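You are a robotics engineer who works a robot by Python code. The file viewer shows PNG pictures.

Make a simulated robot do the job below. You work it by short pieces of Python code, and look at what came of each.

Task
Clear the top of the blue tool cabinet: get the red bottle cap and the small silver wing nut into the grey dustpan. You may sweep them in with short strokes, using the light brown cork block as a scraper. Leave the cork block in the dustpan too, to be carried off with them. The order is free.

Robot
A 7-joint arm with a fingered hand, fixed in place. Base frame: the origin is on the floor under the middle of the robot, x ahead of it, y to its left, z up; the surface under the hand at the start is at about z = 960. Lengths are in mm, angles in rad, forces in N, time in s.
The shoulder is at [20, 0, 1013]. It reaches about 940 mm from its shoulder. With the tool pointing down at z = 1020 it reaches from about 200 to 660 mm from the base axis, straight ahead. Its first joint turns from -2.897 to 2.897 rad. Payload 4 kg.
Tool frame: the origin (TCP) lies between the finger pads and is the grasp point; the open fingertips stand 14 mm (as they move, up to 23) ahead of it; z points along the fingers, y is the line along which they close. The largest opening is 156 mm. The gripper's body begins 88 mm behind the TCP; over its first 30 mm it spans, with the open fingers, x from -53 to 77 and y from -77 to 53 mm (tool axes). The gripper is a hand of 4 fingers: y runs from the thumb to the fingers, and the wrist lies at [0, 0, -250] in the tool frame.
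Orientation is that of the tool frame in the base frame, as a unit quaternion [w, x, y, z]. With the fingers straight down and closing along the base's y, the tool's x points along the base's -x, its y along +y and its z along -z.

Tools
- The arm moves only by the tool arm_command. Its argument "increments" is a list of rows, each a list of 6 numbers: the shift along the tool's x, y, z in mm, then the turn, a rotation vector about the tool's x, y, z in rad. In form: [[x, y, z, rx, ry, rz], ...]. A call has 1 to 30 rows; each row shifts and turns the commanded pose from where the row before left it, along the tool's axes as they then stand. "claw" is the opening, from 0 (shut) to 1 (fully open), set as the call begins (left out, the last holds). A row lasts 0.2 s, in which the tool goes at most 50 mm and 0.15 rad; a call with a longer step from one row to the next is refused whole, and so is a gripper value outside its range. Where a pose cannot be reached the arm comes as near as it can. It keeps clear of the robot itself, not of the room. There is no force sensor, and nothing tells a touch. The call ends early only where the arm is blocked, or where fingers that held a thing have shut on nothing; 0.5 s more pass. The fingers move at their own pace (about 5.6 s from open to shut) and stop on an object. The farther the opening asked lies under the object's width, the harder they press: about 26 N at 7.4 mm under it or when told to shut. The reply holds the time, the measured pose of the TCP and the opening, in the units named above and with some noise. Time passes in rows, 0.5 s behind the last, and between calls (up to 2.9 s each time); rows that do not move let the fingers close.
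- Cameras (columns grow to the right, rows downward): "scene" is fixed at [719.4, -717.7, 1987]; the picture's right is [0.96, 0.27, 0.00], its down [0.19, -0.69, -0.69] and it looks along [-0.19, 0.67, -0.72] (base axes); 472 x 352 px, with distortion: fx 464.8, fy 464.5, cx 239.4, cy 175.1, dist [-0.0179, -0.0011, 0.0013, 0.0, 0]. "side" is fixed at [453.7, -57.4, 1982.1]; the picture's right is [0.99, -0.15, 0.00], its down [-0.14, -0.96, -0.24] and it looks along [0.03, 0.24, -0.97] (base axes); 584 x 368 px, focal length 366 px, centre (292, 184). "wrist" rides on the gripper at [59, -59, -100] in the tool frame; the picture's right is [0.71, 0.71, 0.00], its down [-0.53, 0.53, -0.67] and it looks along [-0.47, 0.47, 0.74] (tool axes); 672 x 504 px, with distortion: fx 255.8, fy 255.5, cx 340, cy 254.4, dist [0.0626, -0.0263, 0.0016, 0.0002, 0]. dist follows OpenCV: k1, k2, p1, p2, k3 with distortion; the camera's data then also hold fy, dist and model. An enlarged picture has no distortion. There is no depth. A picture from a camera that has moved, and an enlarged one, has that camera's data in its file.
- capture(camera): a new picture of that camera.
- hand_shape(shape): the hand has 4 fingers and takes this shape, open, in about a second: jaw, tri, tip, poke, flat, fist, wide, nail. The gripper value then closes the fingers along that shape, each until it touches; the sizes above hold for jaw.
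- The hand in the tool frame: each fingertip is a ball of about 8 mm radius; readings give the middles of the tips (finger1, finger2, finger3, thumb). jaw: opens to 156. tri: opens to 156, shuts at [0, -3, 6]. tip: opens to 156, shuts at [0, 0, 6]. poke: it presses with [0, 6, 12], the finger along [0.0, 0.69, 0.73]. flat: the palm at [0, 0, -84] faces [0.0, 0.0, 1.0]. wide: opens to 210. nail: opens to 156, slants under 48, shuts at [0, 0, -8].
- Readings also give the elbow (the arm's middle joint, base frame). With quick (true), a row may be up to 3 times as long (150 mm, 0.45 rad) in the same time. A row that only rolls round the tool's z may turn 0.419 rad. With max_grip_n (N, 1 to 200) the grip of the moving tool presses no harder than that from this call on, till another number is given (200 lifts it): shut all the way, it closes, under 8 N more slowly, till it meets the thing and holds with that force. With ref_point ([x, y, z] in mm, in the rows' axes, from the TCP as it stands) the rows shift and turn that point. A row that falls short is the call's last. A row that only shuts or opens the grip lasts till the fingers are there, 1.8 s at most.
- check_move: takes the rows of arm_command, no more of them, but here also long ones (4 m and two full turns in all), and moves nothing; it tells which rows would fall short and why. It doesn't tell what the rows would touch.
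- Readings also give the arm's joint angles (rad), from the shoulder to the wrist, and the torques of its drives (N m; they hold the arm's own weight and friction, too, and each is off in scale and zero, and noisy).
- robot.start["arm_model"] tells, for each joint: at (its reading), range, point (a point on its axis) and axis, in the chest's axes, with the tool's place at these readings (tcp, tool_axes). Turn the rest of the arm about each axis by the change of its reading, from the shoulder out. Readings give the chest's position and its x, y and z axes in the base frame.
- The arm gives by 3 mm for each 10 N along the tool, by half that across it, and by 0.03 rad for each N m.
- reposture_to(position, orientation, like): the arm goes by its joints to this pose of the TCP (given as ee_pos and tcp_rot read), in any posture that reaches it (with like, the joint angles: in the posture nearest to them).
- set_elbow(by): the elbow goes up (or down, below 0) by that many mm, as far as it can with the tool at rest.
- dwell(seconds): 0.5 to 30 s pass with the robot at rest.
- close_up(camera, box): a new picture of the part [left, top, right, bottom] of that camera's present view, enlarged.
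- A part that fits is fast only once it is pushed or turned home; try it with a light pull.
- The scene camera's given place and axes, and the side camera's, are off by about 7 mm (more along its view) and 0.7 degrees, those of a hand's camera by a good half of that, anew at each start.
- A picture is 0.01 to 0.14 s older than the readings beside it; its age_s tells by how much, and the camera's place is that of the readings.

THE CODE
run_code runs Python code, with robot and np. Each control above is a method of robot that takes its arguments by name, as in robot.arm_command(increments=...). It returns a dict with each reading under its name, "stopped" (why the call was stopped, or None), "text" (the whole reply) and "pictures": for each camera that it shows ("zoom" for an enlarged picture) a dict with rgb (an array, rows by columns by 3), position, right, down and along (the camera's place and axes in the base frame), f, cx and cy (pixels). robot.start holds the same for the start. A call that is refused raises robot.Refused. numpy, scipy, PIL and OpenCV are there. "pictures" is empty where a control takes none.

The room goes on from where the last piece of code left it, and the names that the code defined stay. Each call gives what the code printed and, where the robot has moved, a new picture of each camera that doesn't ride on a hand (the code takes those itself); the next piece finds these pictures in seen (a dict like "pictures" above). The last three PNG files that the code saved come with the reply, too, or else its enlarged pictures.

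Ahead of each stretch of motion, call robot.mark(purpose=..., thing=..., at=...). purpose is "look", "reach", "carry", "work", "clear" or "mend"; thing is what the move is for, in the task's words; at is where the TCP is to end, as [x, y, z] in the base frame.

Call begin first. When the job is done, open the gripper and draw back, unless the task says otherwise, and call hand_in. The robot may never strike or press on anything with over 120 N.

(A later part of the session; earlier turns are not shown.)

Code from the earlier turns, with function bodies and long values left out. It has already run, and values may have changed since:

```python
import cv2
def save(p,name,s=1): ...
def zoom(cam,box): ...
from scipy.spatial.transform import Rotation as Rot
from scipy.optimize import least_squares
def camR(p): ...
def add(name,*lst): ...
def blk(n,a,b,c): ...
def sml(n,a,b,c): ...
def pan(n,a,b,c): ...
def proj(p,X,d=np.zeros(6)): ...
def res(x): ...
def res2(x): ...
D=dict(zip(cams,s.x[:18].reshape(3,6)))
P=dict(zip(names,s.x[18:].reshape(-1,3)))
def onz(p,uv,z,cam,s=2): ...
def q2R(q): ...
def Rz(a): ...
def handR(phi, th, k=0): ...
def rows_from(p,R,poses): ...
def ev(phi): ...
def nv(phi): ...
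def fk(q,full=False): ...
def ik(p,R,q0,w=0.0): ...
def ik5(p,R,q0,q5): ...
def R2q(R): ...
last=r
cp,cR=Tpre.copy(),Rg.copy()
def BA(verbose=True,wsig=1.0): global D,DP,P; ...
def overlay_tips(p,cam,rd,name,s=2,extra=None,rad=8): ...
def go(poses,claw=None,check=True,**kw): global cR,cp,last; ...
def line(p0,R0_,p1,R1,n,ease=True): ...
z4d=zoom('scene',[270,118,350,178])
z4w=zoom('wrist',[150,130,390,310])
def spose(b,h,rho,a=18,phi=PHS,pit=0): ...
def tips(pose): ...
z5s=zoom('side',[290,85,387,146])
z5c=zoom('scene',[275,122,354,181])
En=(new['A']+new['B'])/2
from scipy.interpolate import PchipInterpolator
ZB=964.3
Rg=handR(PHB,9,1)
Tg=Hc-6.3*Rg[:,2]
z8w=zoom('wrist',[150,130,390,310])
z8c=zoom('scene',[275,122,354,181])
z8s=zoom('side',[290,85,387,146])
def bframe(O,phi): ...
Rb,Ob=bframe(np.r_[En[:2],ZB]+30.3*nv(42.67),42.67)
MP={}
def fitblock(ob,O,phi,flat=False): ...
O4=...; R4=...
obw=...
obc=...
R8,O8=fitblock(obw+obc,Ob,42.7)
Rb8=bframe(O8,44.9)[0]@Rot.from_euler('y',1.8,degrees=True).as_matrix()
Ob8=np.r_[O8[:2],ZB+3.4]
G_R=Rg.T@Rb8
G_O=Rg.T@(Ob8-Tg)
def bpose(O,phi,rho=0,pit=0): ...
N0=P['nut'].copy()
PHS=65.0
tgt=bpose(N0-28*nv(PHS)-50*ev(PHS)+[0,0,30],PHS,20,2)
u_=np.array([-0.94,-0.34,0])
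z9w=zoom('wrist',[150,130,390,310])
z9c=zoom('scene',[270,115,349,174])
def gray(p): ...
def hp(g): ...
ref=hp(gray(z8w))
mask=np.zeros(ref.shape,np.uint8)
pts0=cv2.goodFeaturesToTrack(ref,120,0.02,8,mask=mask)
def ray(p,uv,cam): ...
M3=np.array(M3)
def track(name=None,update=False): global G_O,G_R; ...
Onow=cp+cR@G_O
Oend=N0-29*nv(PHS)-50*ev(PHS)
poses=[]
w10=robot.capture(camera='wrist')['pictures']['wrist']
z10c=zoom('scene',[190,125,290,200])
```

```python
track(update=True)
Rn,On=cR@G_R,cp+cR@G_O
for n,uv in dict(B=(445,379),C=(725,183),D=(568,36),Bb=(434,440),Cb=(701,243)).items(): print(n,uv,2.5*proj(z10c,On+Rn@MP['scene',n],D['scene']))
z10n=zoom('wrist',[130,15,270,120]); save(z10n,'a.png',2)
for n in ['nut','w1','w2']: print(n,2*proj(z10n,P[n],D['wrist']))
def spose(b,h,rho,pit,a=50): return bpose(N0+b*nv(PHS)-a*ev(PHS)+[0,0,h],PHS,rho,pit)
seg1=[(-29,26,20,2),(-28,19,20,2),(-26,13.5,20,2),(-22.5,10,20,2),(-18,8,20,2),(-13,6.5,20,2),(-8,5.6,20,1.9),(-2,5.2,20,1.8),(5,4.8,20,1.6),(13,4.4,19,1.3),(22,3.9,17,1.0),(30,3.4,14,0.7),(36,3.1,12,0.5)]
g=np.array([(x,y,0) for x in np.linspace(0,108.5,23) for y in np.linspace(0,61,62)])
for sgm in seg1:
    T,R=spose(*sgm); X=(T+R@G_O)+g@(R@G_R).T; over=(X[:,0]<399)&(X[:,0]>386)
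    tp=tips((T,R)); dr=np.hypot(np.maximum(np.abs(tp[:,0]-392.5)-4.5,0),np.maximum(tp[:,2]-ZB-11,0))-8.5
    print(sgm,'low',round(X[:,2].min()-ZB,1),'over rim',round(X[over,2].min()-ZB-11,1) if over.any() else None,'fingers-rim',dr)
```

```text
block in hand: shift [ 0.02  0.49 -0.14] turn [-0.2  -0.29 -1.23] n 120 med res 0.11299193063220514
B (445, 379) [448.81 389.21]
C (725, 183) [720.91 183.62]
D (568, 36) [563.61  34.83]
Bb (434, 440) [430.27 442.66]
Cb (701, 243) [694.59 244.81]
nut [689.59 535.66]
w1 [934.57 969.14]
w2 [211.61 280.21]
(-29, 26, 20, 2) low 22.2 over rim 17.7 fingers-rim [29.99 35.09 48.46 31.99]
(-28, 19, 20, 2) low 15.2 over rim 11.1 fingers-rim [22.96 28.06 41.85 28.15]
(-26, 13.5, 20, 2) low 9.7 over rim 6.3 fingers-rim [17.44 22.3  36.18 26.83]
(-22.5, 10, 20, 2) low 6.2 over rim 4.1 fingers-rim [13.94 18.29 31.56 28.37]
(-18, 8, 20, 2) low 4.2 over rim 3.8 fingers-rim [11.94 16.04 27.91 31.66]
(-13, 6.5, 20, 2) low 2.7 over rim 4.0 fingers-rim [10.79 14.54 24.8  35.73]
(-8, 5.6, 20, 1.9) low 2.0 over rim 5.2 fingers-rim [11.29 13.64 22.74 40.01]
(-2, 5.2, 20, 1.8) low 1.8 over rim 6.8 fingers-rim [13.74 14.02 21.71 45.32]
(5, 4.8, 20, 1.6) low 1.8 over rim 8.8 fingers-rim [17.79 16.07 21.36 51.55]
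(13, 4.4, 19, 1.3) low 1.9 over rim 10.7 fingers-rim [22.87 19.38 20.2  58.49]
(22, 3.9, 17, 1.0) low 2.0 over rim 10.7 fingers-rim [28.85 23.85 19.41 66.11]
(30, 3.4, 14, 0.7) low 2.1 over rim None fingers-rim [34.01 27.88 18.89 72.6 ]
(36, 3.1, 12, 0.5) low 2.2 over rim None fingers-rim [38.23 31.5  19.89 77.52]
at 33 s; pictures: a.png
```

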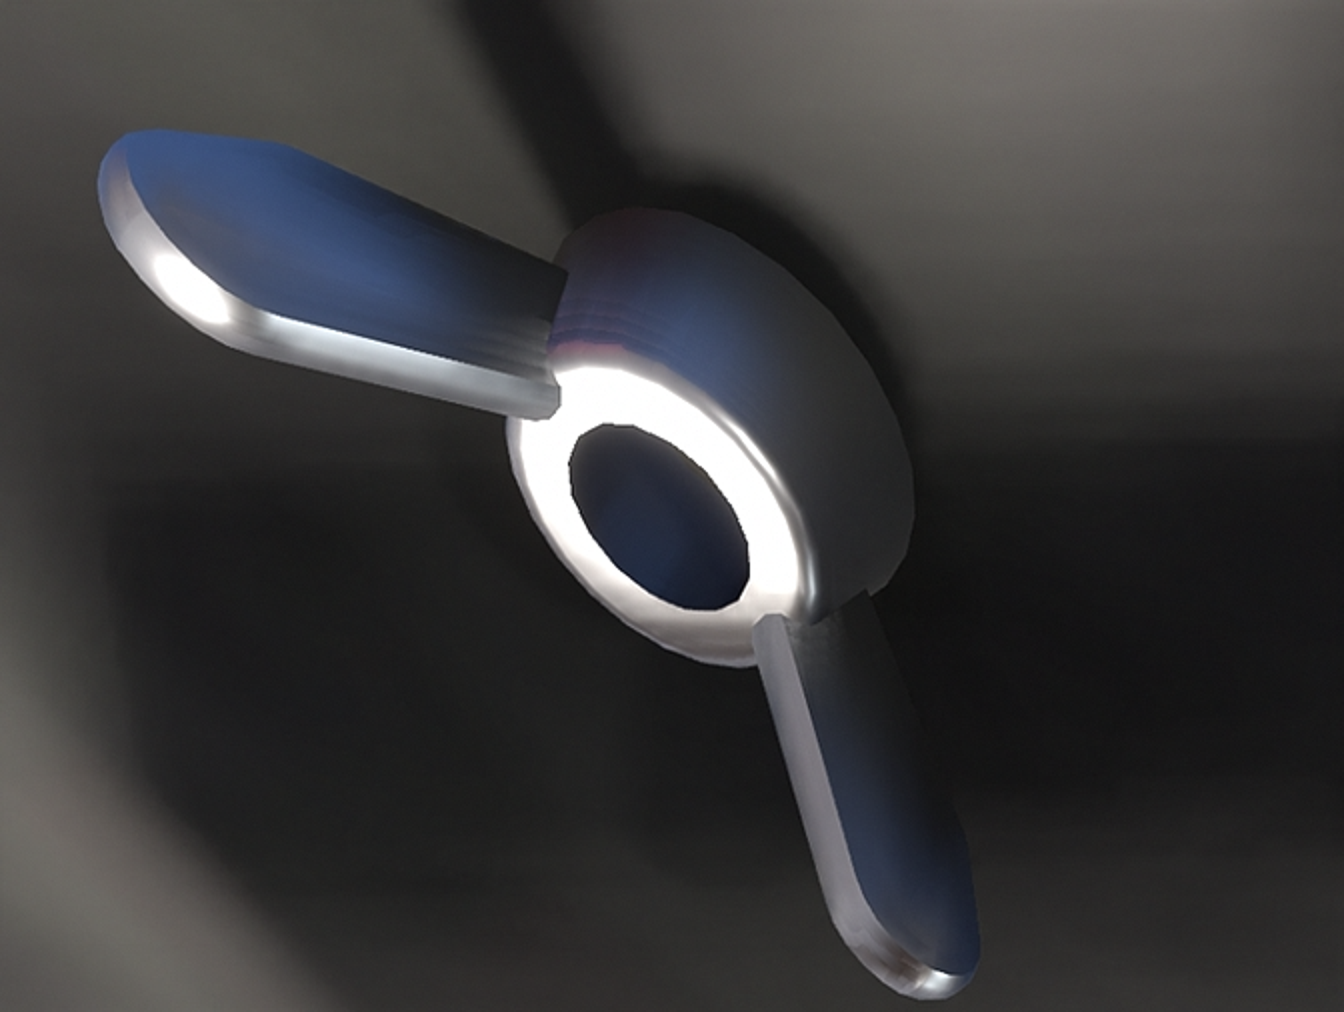

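```python
aa=[49.5,48.5,48,48,49.5,51.5,53,54,54,54,54,54,54]
poses=[spose(*sg,a=a) for sg,a in zip(seg1,aa)]
robot.mark(purpose='work',thing='small silver wing nut',at=[float(v) for v in poses[-1][0]])
go(poses)
track()
w11=robot.capture(camera='wrist')['pictures']['wrist']; save(w11,'w.png',2)
z11c=zoom('scene',[215,130,305,198]); save(z11c,'b.png',2.5)
```

```text
time: 36.0
ee_pos: [433.7, 208.8, 988.8]
tcp_rot: [-0.068, 0.8, -0.584, -0.118]
finger_gap: 55.8
shape: jaw
fingertips: [[-1.6, -8.2, 1.5], [-8.0, -1.5, 0.5], [-46.4, 4.0, 6.3], [-0.3, -51.0, 4.8]]
joint angles: [0.721, 0.932, 1.656, 1.693, 2.445, -1.421, 0.672]
joint torques: [0.4, -17.0, 9.82, -3.54, 0.28, 0.41, 0.04]
elbow: [239.8, -141.1, 1208.5]
joints allow a turn about the tool's z of: [2.618, -4.014]
chest position: [0.6, -0.1, 1013.5]
chest axes: [[1.0, 0.0, 0.0], [0.0, 1.0, 0.0], [0.0, 0.0, 1.0]]
stopped None cmd [433.17 208.48 989.14] err [ 0.53  0.32 -0.34] [ 0.11 -0.18 -0.14]
block in hand: shift [-0.01  0.81 -0.48] turn [ 0.01 -0.4  -1.49] n 120 med res 0.1352435519654307
at 36 s; pictures: scene, side, w.png, b.png
```

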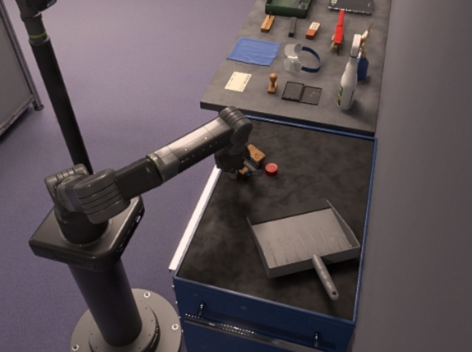

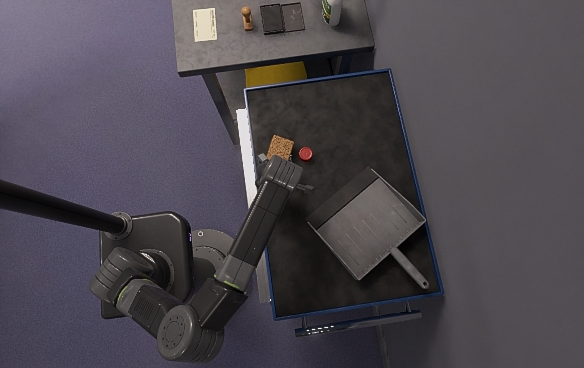

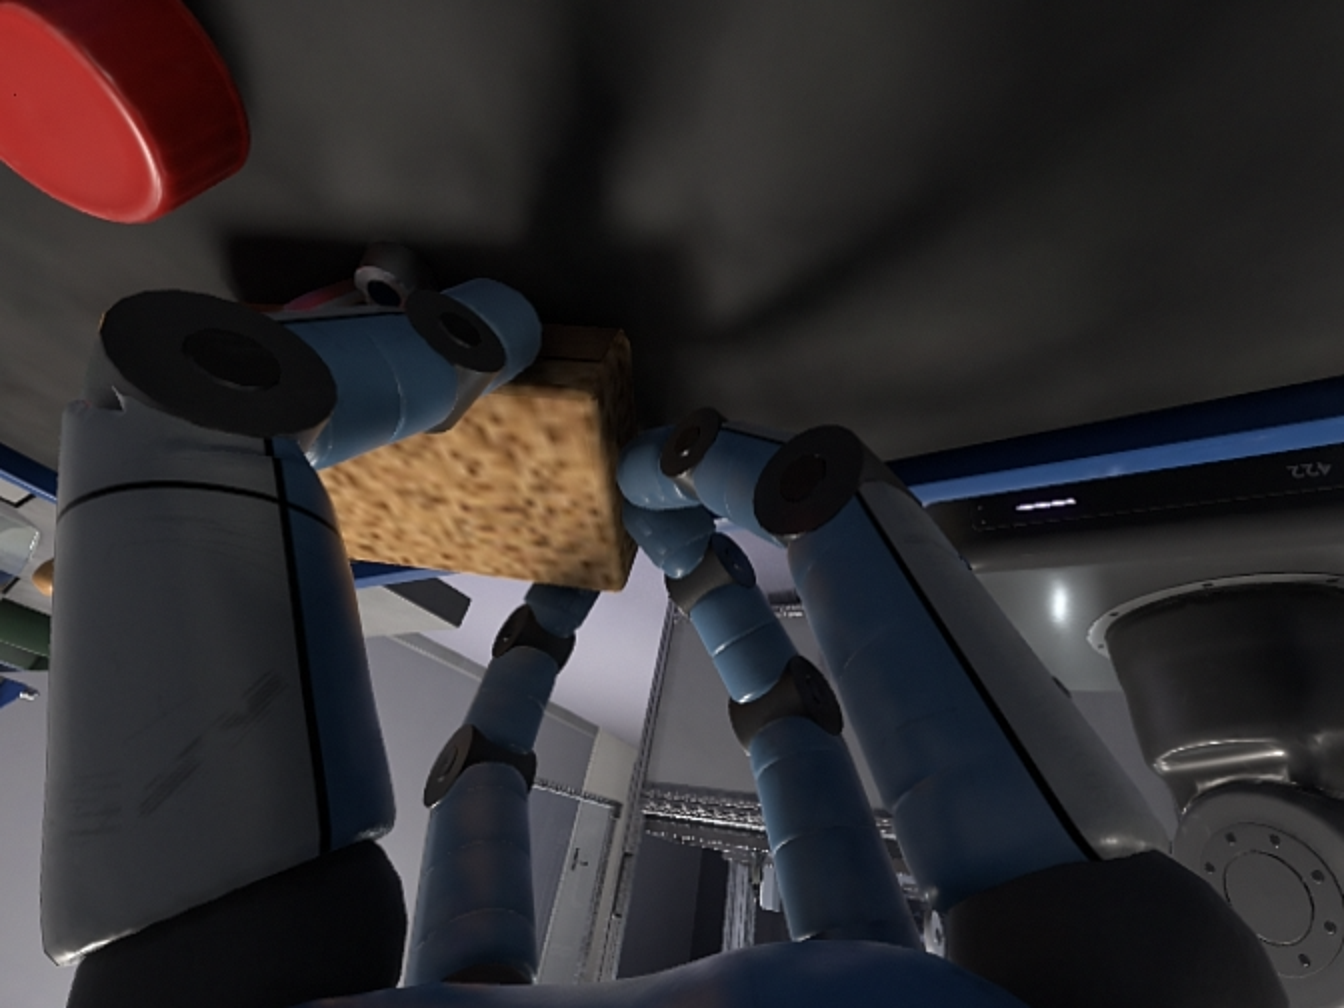

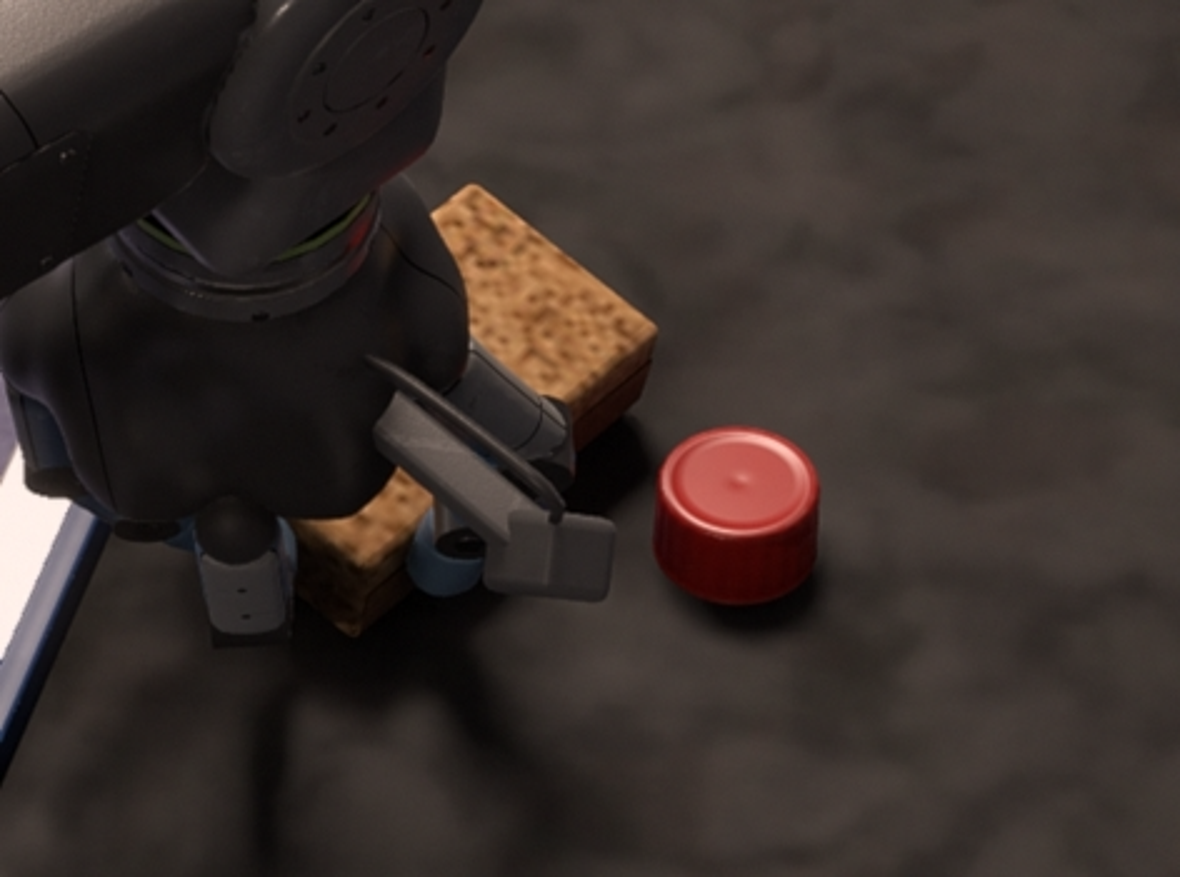

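```python
def bright(p,name,s=2,g=0.55):
    q=dict(p); q['rgb']=255*(np.asarray(p['rgb'])/255.)**g; save(q,name,s)
z11n=zoom('wrist',[110,80,270,200]); bright(z11n,'a.png')
track(update=True)
Rn,On=cR@G_R,cp+cR@G_O
def inblk(X):
    Rn,On=cR@G_R,cp+cR@G_O; ph=np.degrees(np.arctan2(Rn[1,0],Rn[0,0])); return np.array([(X-On)@ev(ph),(X-On)@nv(ph)])
LC=(P['lipF']+P['lipN'])/2; PHP=np.degrees(np.arctan2(*(P['lipF']-P['lipN'])[[1,0]]))
def uv_(X): return np.array([(X-LC)@ev(PHP),(X-LC)@nv(PHP),X[2]-ZB])
print('cap',inblk(P['cap']),uv_(P['cap']),'O',uv_(On),PHP)
for n in ['lipF','wtF','wtN','crestF','footF','rib0','kinkF','backF','backN']: print(n,uv_(P[n]))
for n,uv in dict(B=(364,568),C=(659,328),D=(474,182),Bb=(354,638),Cb=(641,395)).items(): print(n,uv,2.5*proj(z11c,On+Rn@MP['scene',n],D['scene']))
```

```text
block in hand: shift [ 0.    0.83 -0.51] turn [ 0.02 -0.41 -1.49] n 120 med res 0.1360409916144647
cap [87.71 47.54] [   0.71 -140.11   21.72] O [ -98.67 -131.29    2.81] 31.18642150407149
lipF [120.42  -0.    -0.02]
wtF [120.39  12.49   3.26]
wtN [-120.95   12.      3.24]
crestF [117.59  41.87   7.09]
footF [118.18  45.81   4.73]
rib0 [-89.87 105.44   3.76]
kinkF [120.12 164.29  47.67]
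backF [118.94 213.59  47.35]
backN [-121.55  214.11   47.47]
B (364, 568) [363.38 577.  ]
C (659, 328) [655.76 330.36]
D (474, 182) [468.98 184.79]
Bb (354, 638) [352.31 641.35]
Cb (641, 395) [636.32 403.54]
at 36 s; pictures: a.png
```

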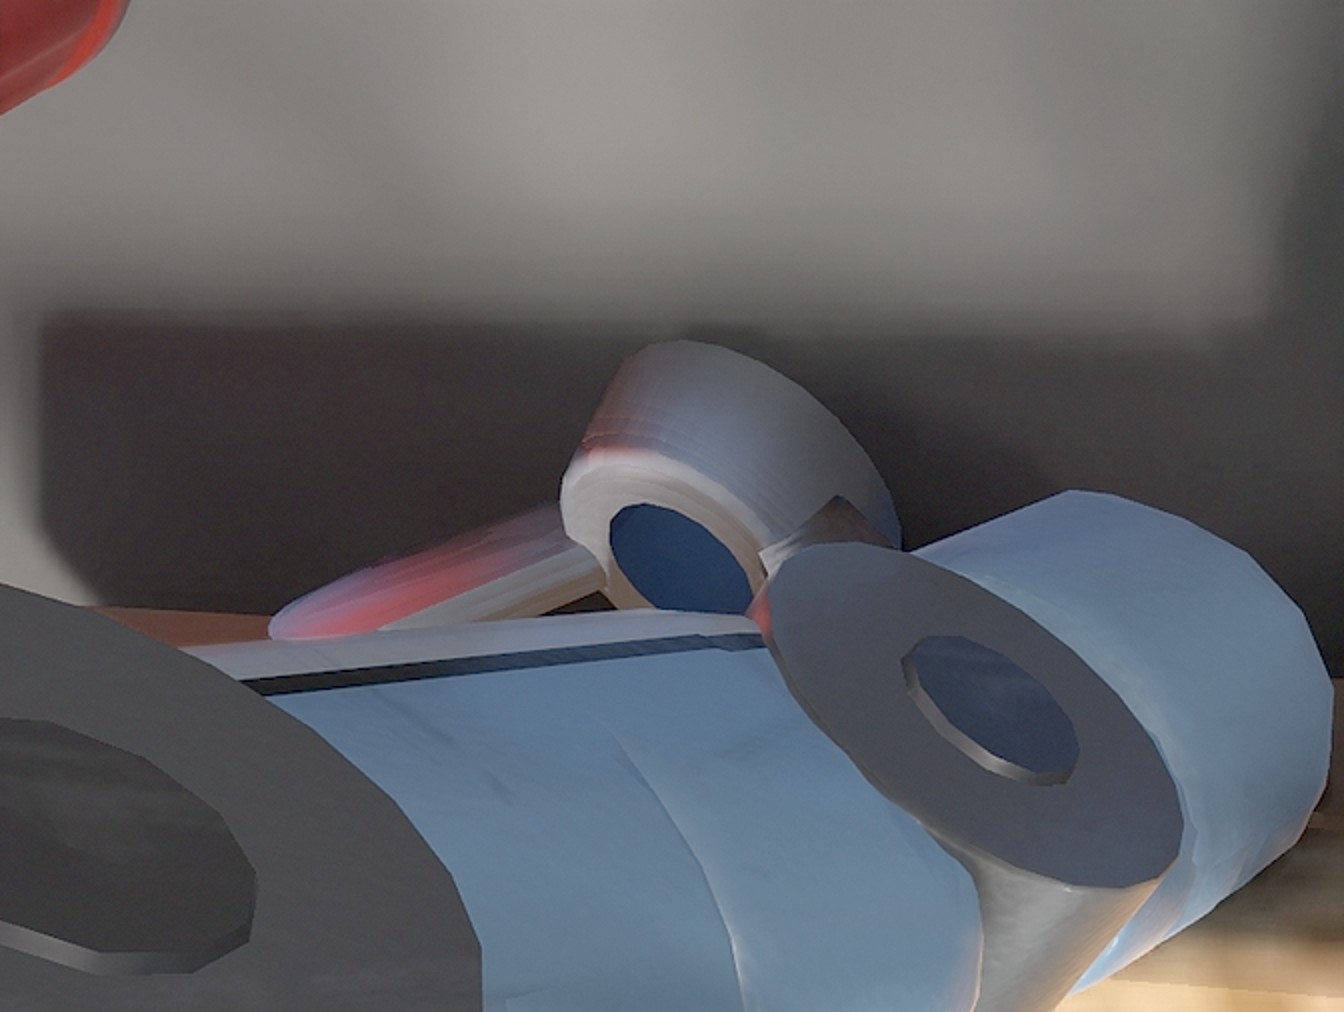

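```python
Xn=onz(z11n,(680,562),ZB+7.9,'wrist'); print('nut',Xn,inblk(Xn),uv_(Xn))
print('far tip',inblk(onz(z11n,(290,628),ZB+17,'wrist')),'far root',inblk(onz(z11n,(595,565),ZB+8.5,'wrist')),'near root',inblk(onz(z11n,(762,558),ZB+8.5,'wrist')))
print('edge',inblk(onz(z11n,(90,607),ZB+2.5,'wrist')),inblk(onz(z11n,(1340,680),ZB+2.8,'wrist')))
```

```text
nut [494.35 255.94 972.2 ] [56.08  9.06] [ -46.92 -154.72    7.9 ]
far tip [72.96 10.01] far root [60.83  9.  ] near root [50.49  9.93]
edge [103.74   0.39] [22.84  0.5 ]
at 36 s; pictures: none, as the robot has not moved
```

```python
Rn,On=cR@G_R,cp+cR@G_O; ph0=np.degrees(np.arctan2(Rn[1,0],Rn[0,0]))
M0=On+72*ev(ph0)+10*nv(ph0); M0[2]=ZB
fph=PchipInterpolator([0,30,80,115,140],[ph0,PHP+29.5,PHP+27.5,PHP+16.5,PHP+9])
ss=np.arange(0,140.01,0.5); Ms=M0+np.vstack([[0,0,0],np.cumsum([0.5*nv(float(fph(s+0.25))) for s in ss[:-1]],axis=0)])
poses=[]
for s_ in [4,11,19,26,32,39,48,59,71,83,95,106,116,125,133,138,140]:
    ph=float(fph(s_)); M=Ms[int(s_*2)]
    poses.append(bpose(M-72*ev(ph)-10*nv(ph)+[0,0,np.interp(s_,[0,26],[2.9,2.4])],ph,np.interp(s_,[0,26,48],[12,2.5,1]),np.interp(s_,[0,26],[0.2,0.1])))
M1=Ms[-1].copy(); print(uv_(M1))
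robot.mark(purpose='work',thing='red bottle cap and small silver wing nut',at=[float(v) for v in poses[-1][0]])
go(poses)
track()
w12=robot.capture(camera='wrist')['pictures']['wrist']; bright(w12,'w.png',2,0.7)
z12c=zoom('scene',[240,160,340,235]); bright(z12c,'b.png',2.5,0.7)
```

```text
[ 25.29 -36.56   0.  ]
time: 39.7
ee_pos: [528.2, 168.6, 983.7]
tcp_rot: [0.09, -0.67, 0.737, 0.005]
finger_gap: 55.8
shape: jaw
fingertips: [[-1.6, -8.2, 1.5], [-8.0, -1.5, 0.5], [-46.4, 4.0, 6.3], [-0.3, -51.0, 4.8]]
joint angles: [0.663, 0.836, 1.484, 1.574, 2.297, -1.325, 0.949]
joint torques: [-0.08, -18.21, 9.04, -4.45, 0.12, 0.24, 0.09]
elbow: [232.7, -121.8, 1229.4]
joints allow a turn about the tool's z of: [2.269, -4.189]
chest position: [0.6, -0.1, 1013.5]
chest axes: [[1.0, 0.0, 0.0], [0.0, 1.0, 0.0], [0.0, 0.0, 1.0]]
stopped None cmd [526.63 167.71 983.18] err [1.57 0.89 0.52] [0.02 0.   0.17]
block in hand: shift [ 0.03  0.85 -0.54] turn [ 0.01 -0.47 -1.5 ] n 120 med res 0.10234140208353892
at 40 s; pictures: scene, side, w.png, b.png
```

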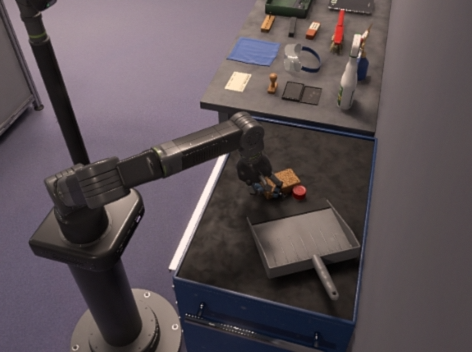

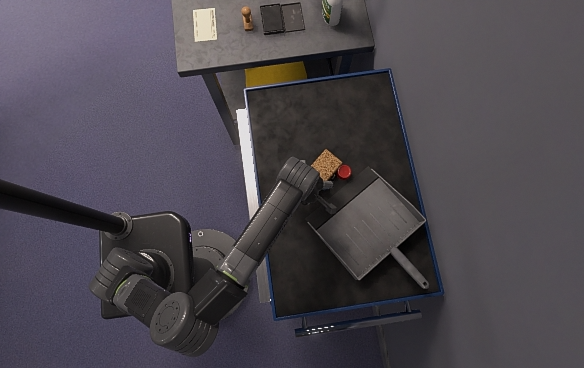

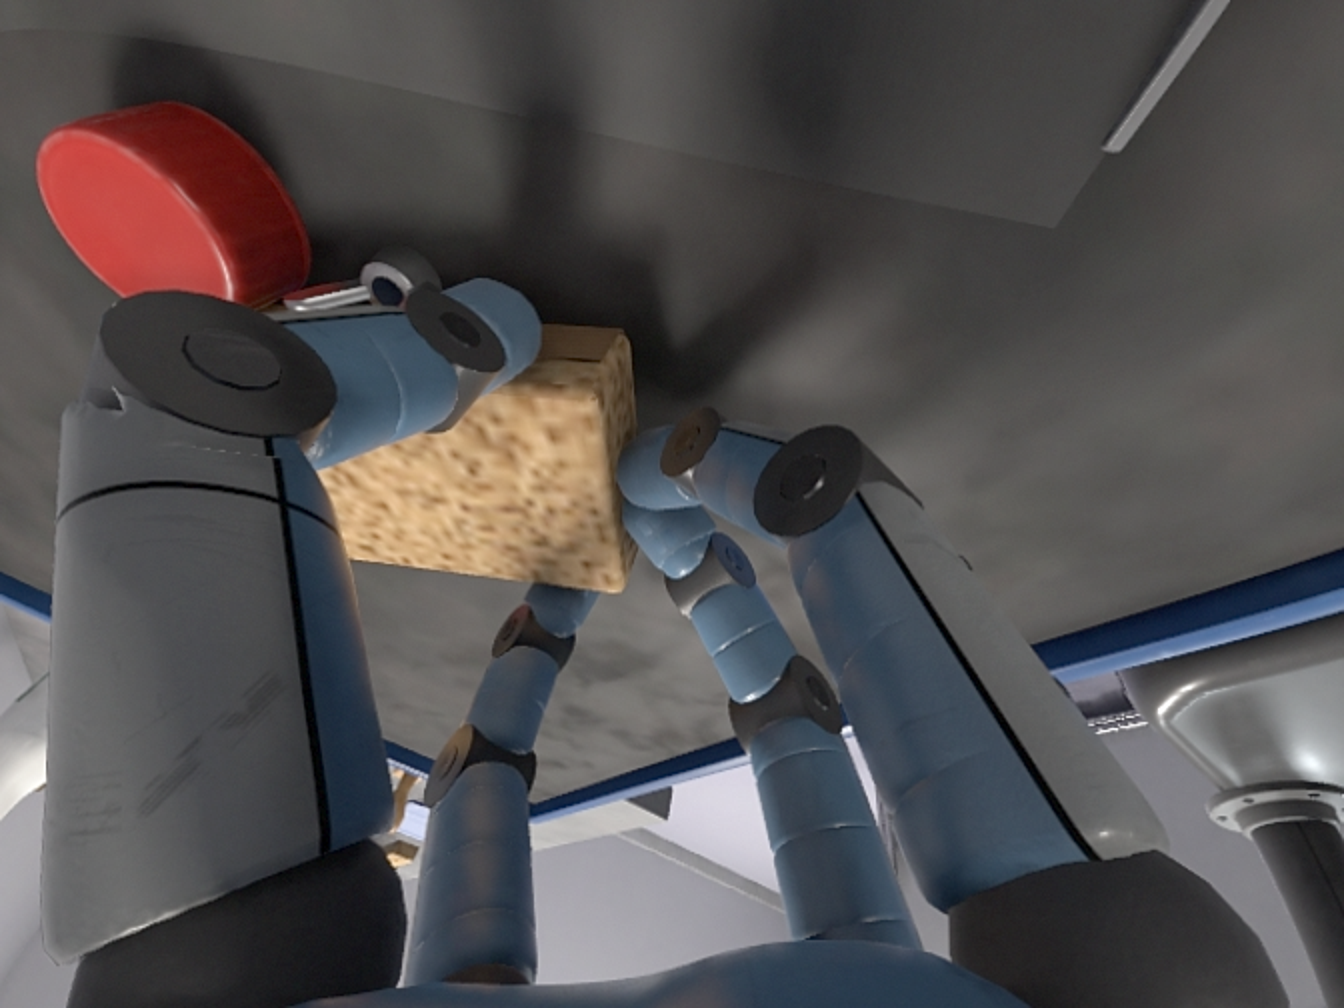

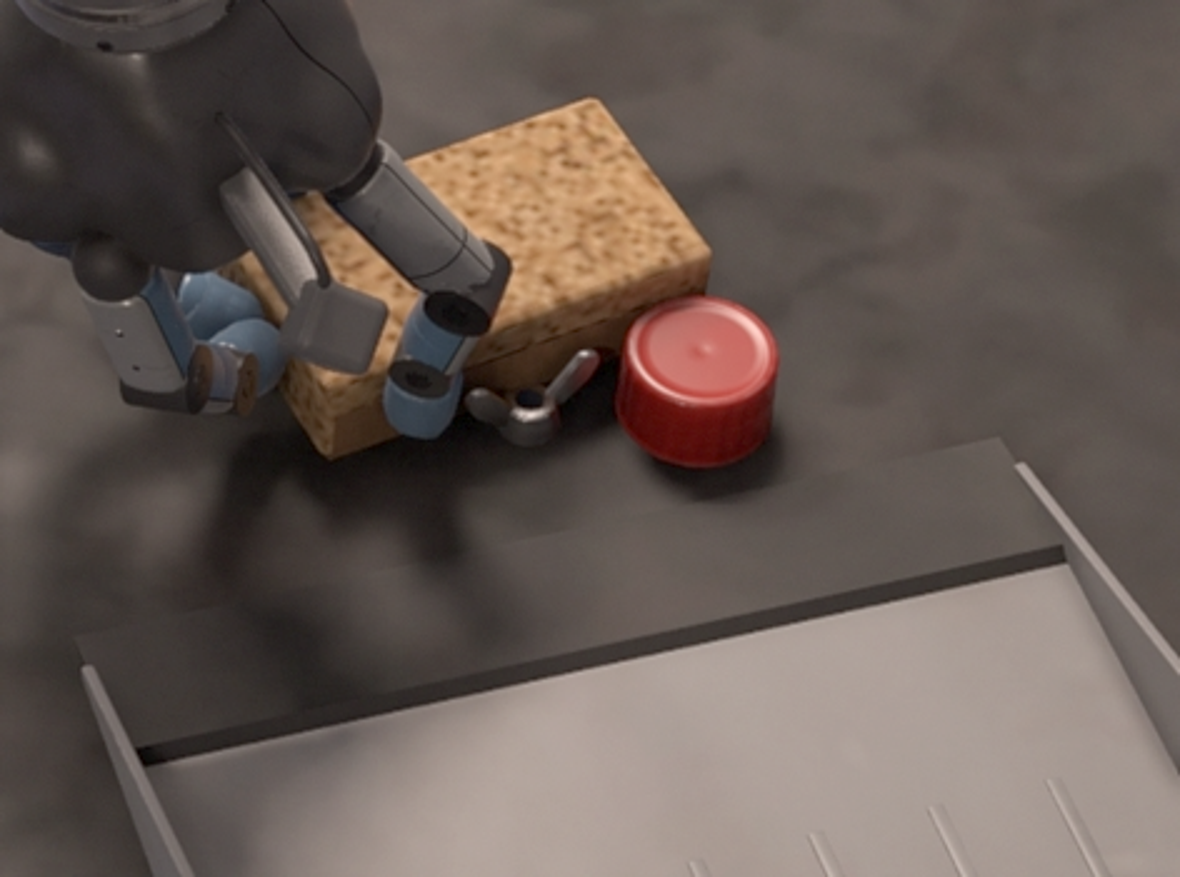

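```python
track(update=True)
Rn,On=cR@G_R,cp+cR@G_O; print('O',uv_(On),'far',uv_(On+Rn@[108.5,0,0]))
Xc=onz(z12c,(703,349),ZB+21.7,'scene',2.5); Xn=onz(z12c,(529,399),ZB+7.9,'scene',2.5)
print('cap',inblk(Xc),uv_(Xc),'nut',inblk(Xn),uv_(Xn))
for n,uv in dict(lipF=(1000,437),wtF=(1020,465),wtN=(86,667),lipN=(74,638)).items(): print(n,uv,2.5*proj(z12c,P[n],D['scene']))
for n,uv in dict(B=(330,390),C=(713,253),D=(594,95),Bb=(331,460)).items(): print(n,uv,2.5*proj(z12c,On+Rn@MP['scene',n],D['scene']))
z12s=zoom('side',[290,140,387,201]); bright(z12s,'a.png',2,0.8)
for n in 'CD': print(n,2*proj(z12s,On+Rn@MP['side',n],D['side']))
z12w=zoom('wrist',[480,40,620,145]); bright(z12w,'b.png',2,0.7)
for n in ['lipN','wtN']: print(n,2*proj(z12w,P[n],D['wrist']))
```

```text
block in hand: shift [ 0.03  0.85 -0.54] turn [ 0.01 -0.47 -1.5 ] n 120 med res 0.11213519281034223
O [-47.36 -35.2    2.37] far [ 59.8  -52.15   2.29]
cap [95.97 20.37] [ 50.61 -30.08  21.7 ] nut [55.34  6.64] [  8.34 -37.29   7.9 ]
lipF (1000, 437) [999.38 437.62]
wtF (1020, 465) [1020.6  465.4]
wtN (86, 667) [ 87.16 667.35]
lipN (74, 638) [ 75.38 638.46]
B (330, 390) [324.14 393.16]
C (713, 253) [710.04 255.53]
D (594, 95) [593.14  99.18]
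Bb (331, 460) [327.67 463.66]
C [628.63 274.2 ]
D [434.49 114.22]
lipN [424.28 718.91]
wtN [694.65 369.21]
at 40 s; pictures: a.png, b.png
```

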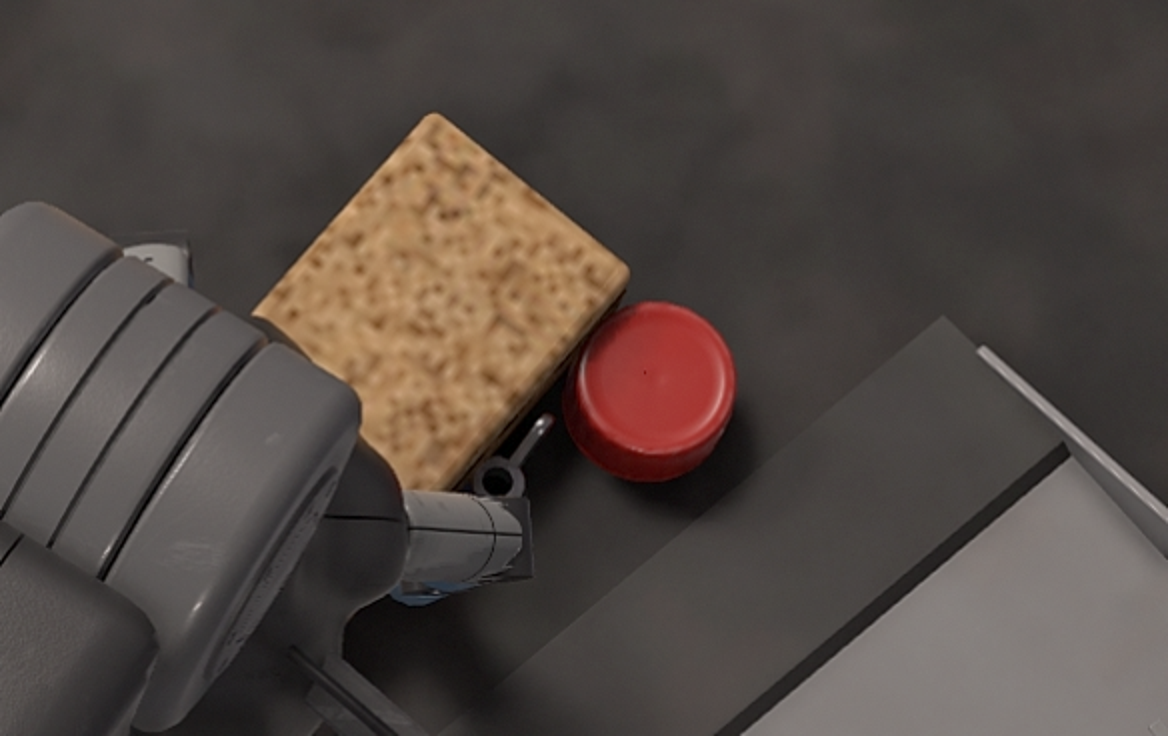

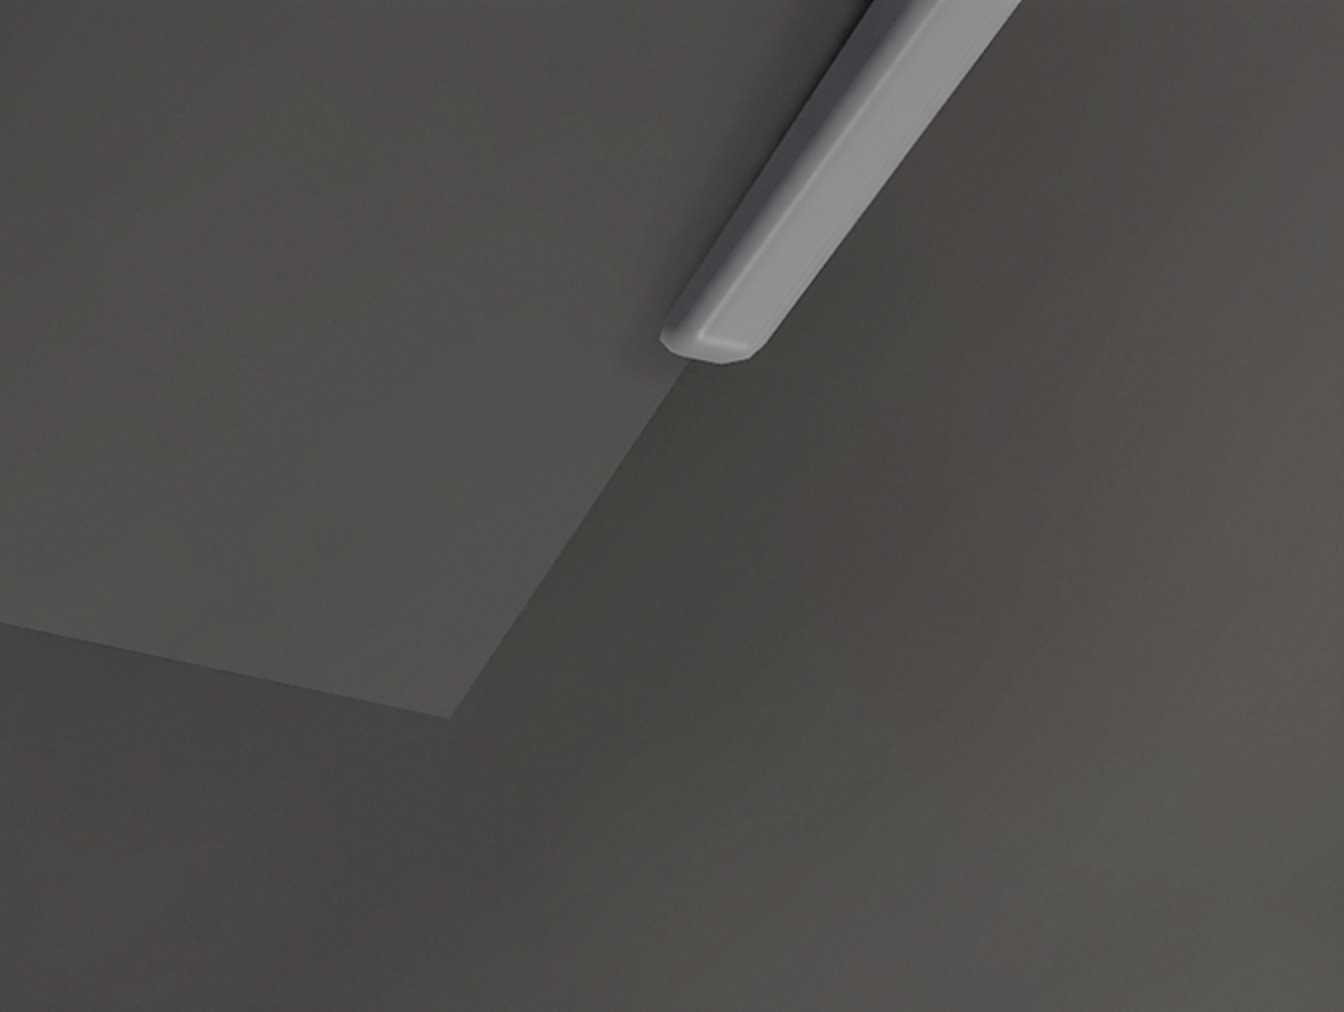

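```python
def pan_xy(u,v,h=0): 
    X=LC+u*ev(PHP)+v*nv(PHP); X[2]=ZB+h; return X
def mpose(u,v,h,al,rho=1,pit=0):
    ph=PHP+al; return bpose(pan_xy(u,v,h)-72*ev(ph),ph,rho,pit)
m0=uv_(On+Rn@[72,0,0]); print(m0)
poses=[]
for dv in [3,8,14,20,26,32,38,43,45]:
    al=np.interp(dv,[0,26],[9,3]); vO=m0[1]+dv+72*np.sin(np.radians(al))
    poses.append(mpose(m0[0]+dv*np.tan(np.radians(12)),m0[1]+dv,2.0+max(0,vO+2)*7.1/42,al,0.5))
robot.mark(purpose='work',thing='red bottle cap and small silver wing nut',at=[float(v) for v in poses[-1][0]])
go(poses)
track()
w13=robot.capture(camera='wrist')['pictures']['wrist']; bright(w13,'w.png',2,0.7)
z13c=zoom('scene',[240,160,340,235]); bright(z13c,'b.png',2.5,0.7)
```

```text
[ 23.75 -46.45   2.32]
time: 41.9
ee_pos: [556.4, 143.6, 984.2]
tcp_rot: [0.09, -0.63, 0.772, -0.004]
finger_gap: 55.6
shape: jaw
fingertips: [[-1.6, -8.2, 1.5], [-8.0, -1.5, 0.5], [-47.4, 4.1, 6.3], [-0.3, -51.0, 4.8]]
joint angles: [0.644, 0.843, 1.426, 1.496, 2.283, -1.335, 0.979]
joint torques: [1.52, -18.97, 8.88, -4.51, -0.17, 0.24, 0.07]
elbow: [238.7, -121.5, 1226.8]
joints allow a turn about the tool's z of: [2.269, -4.189]
chest position: [0.6, -0.1, 1013.5]
chest axes: [[1.0, 0.0, 0.0], [0.0, 1.0, 0.0], [0.0, 0.0, 1.0]]
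stopped None cmd [555.13 143.25 983.27] err [1.27 0.35 0.93] [ 0.02  0.03 -0.  ]
block in hand: shift [ 0.12  1.04 -0.62] turn [ 0.01 -0.9  -1.62] n 120 med res 0.11173458728586638
at 42 s; pictures: scene, side, w.png, b.png
```

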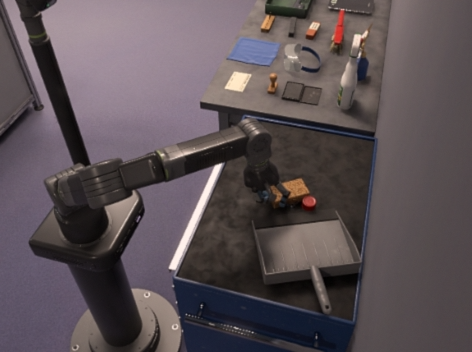

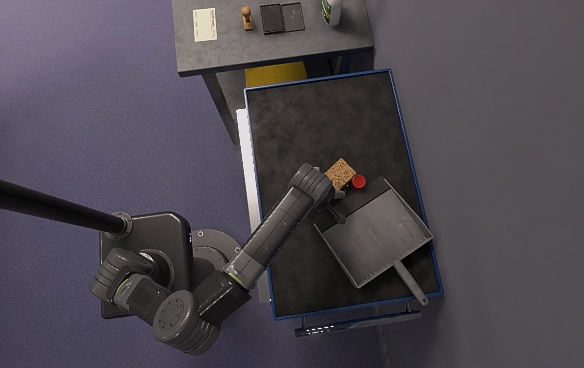

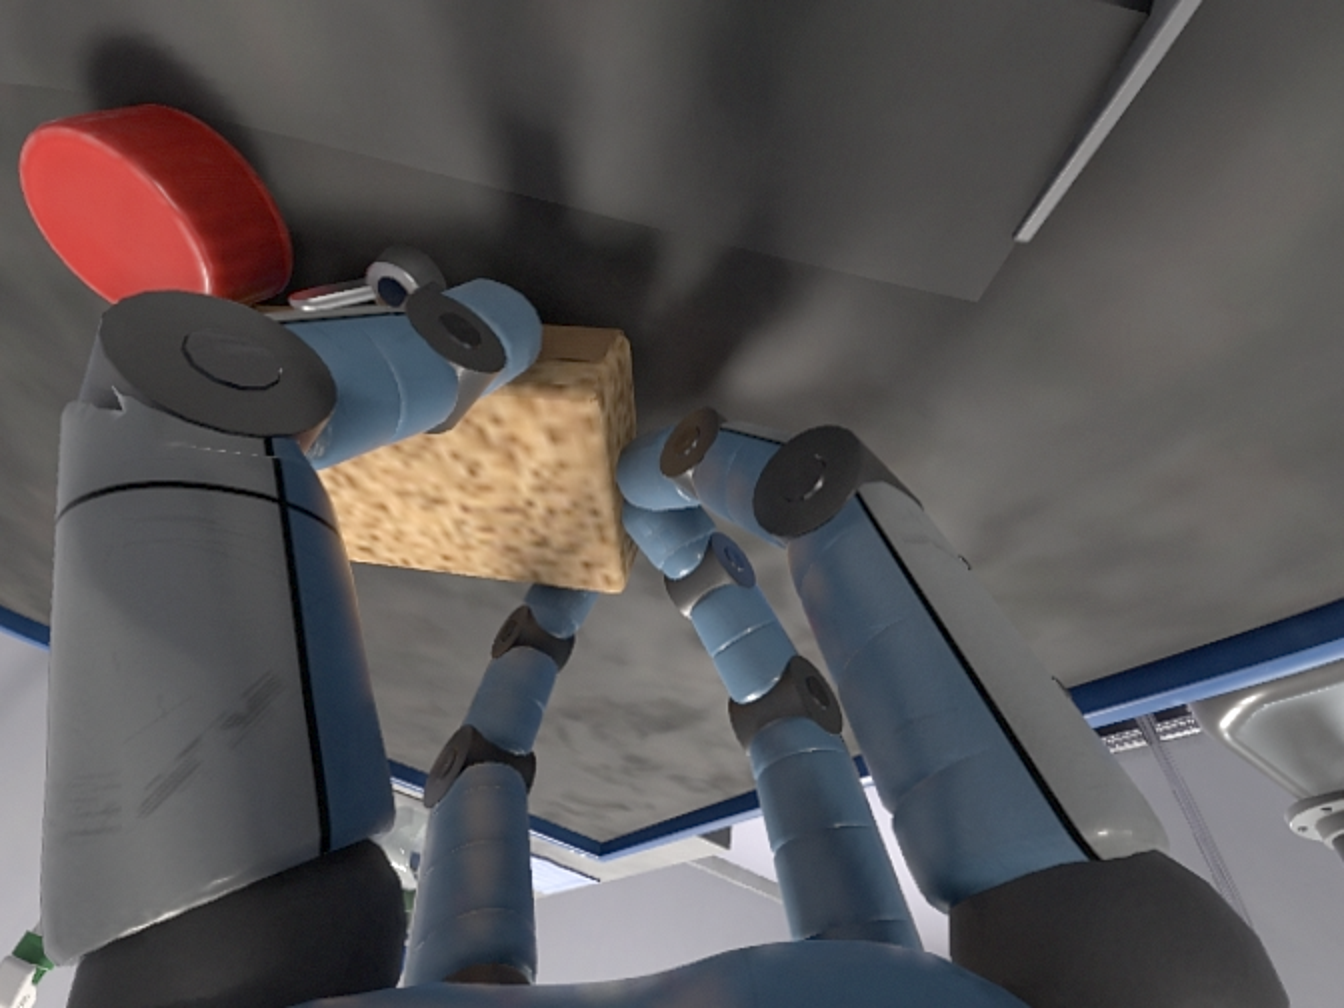

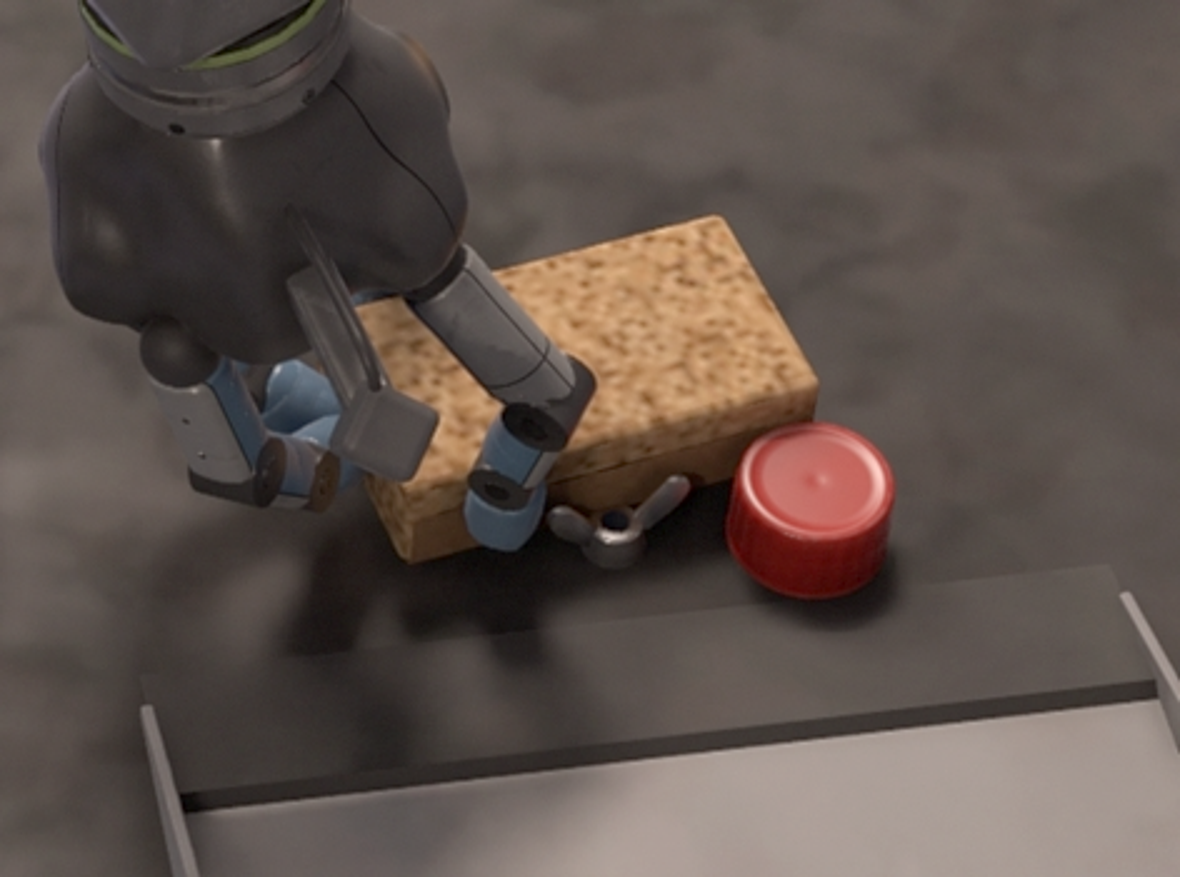

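```python
z13s=zoom('side',[270,170,480,310]); bright(z13s,'a.png',2,0.8)
z13w=zoom('wrist',[20,20,160,125]); bright(z13w,'b.png',2,0.6)
z13p=zoom('scene',[230,200,385,318]); bright(z13p,'c.png',2.5,0.8)
```

```text
at 42 s; pictures: a.png, b.png, c.png
```

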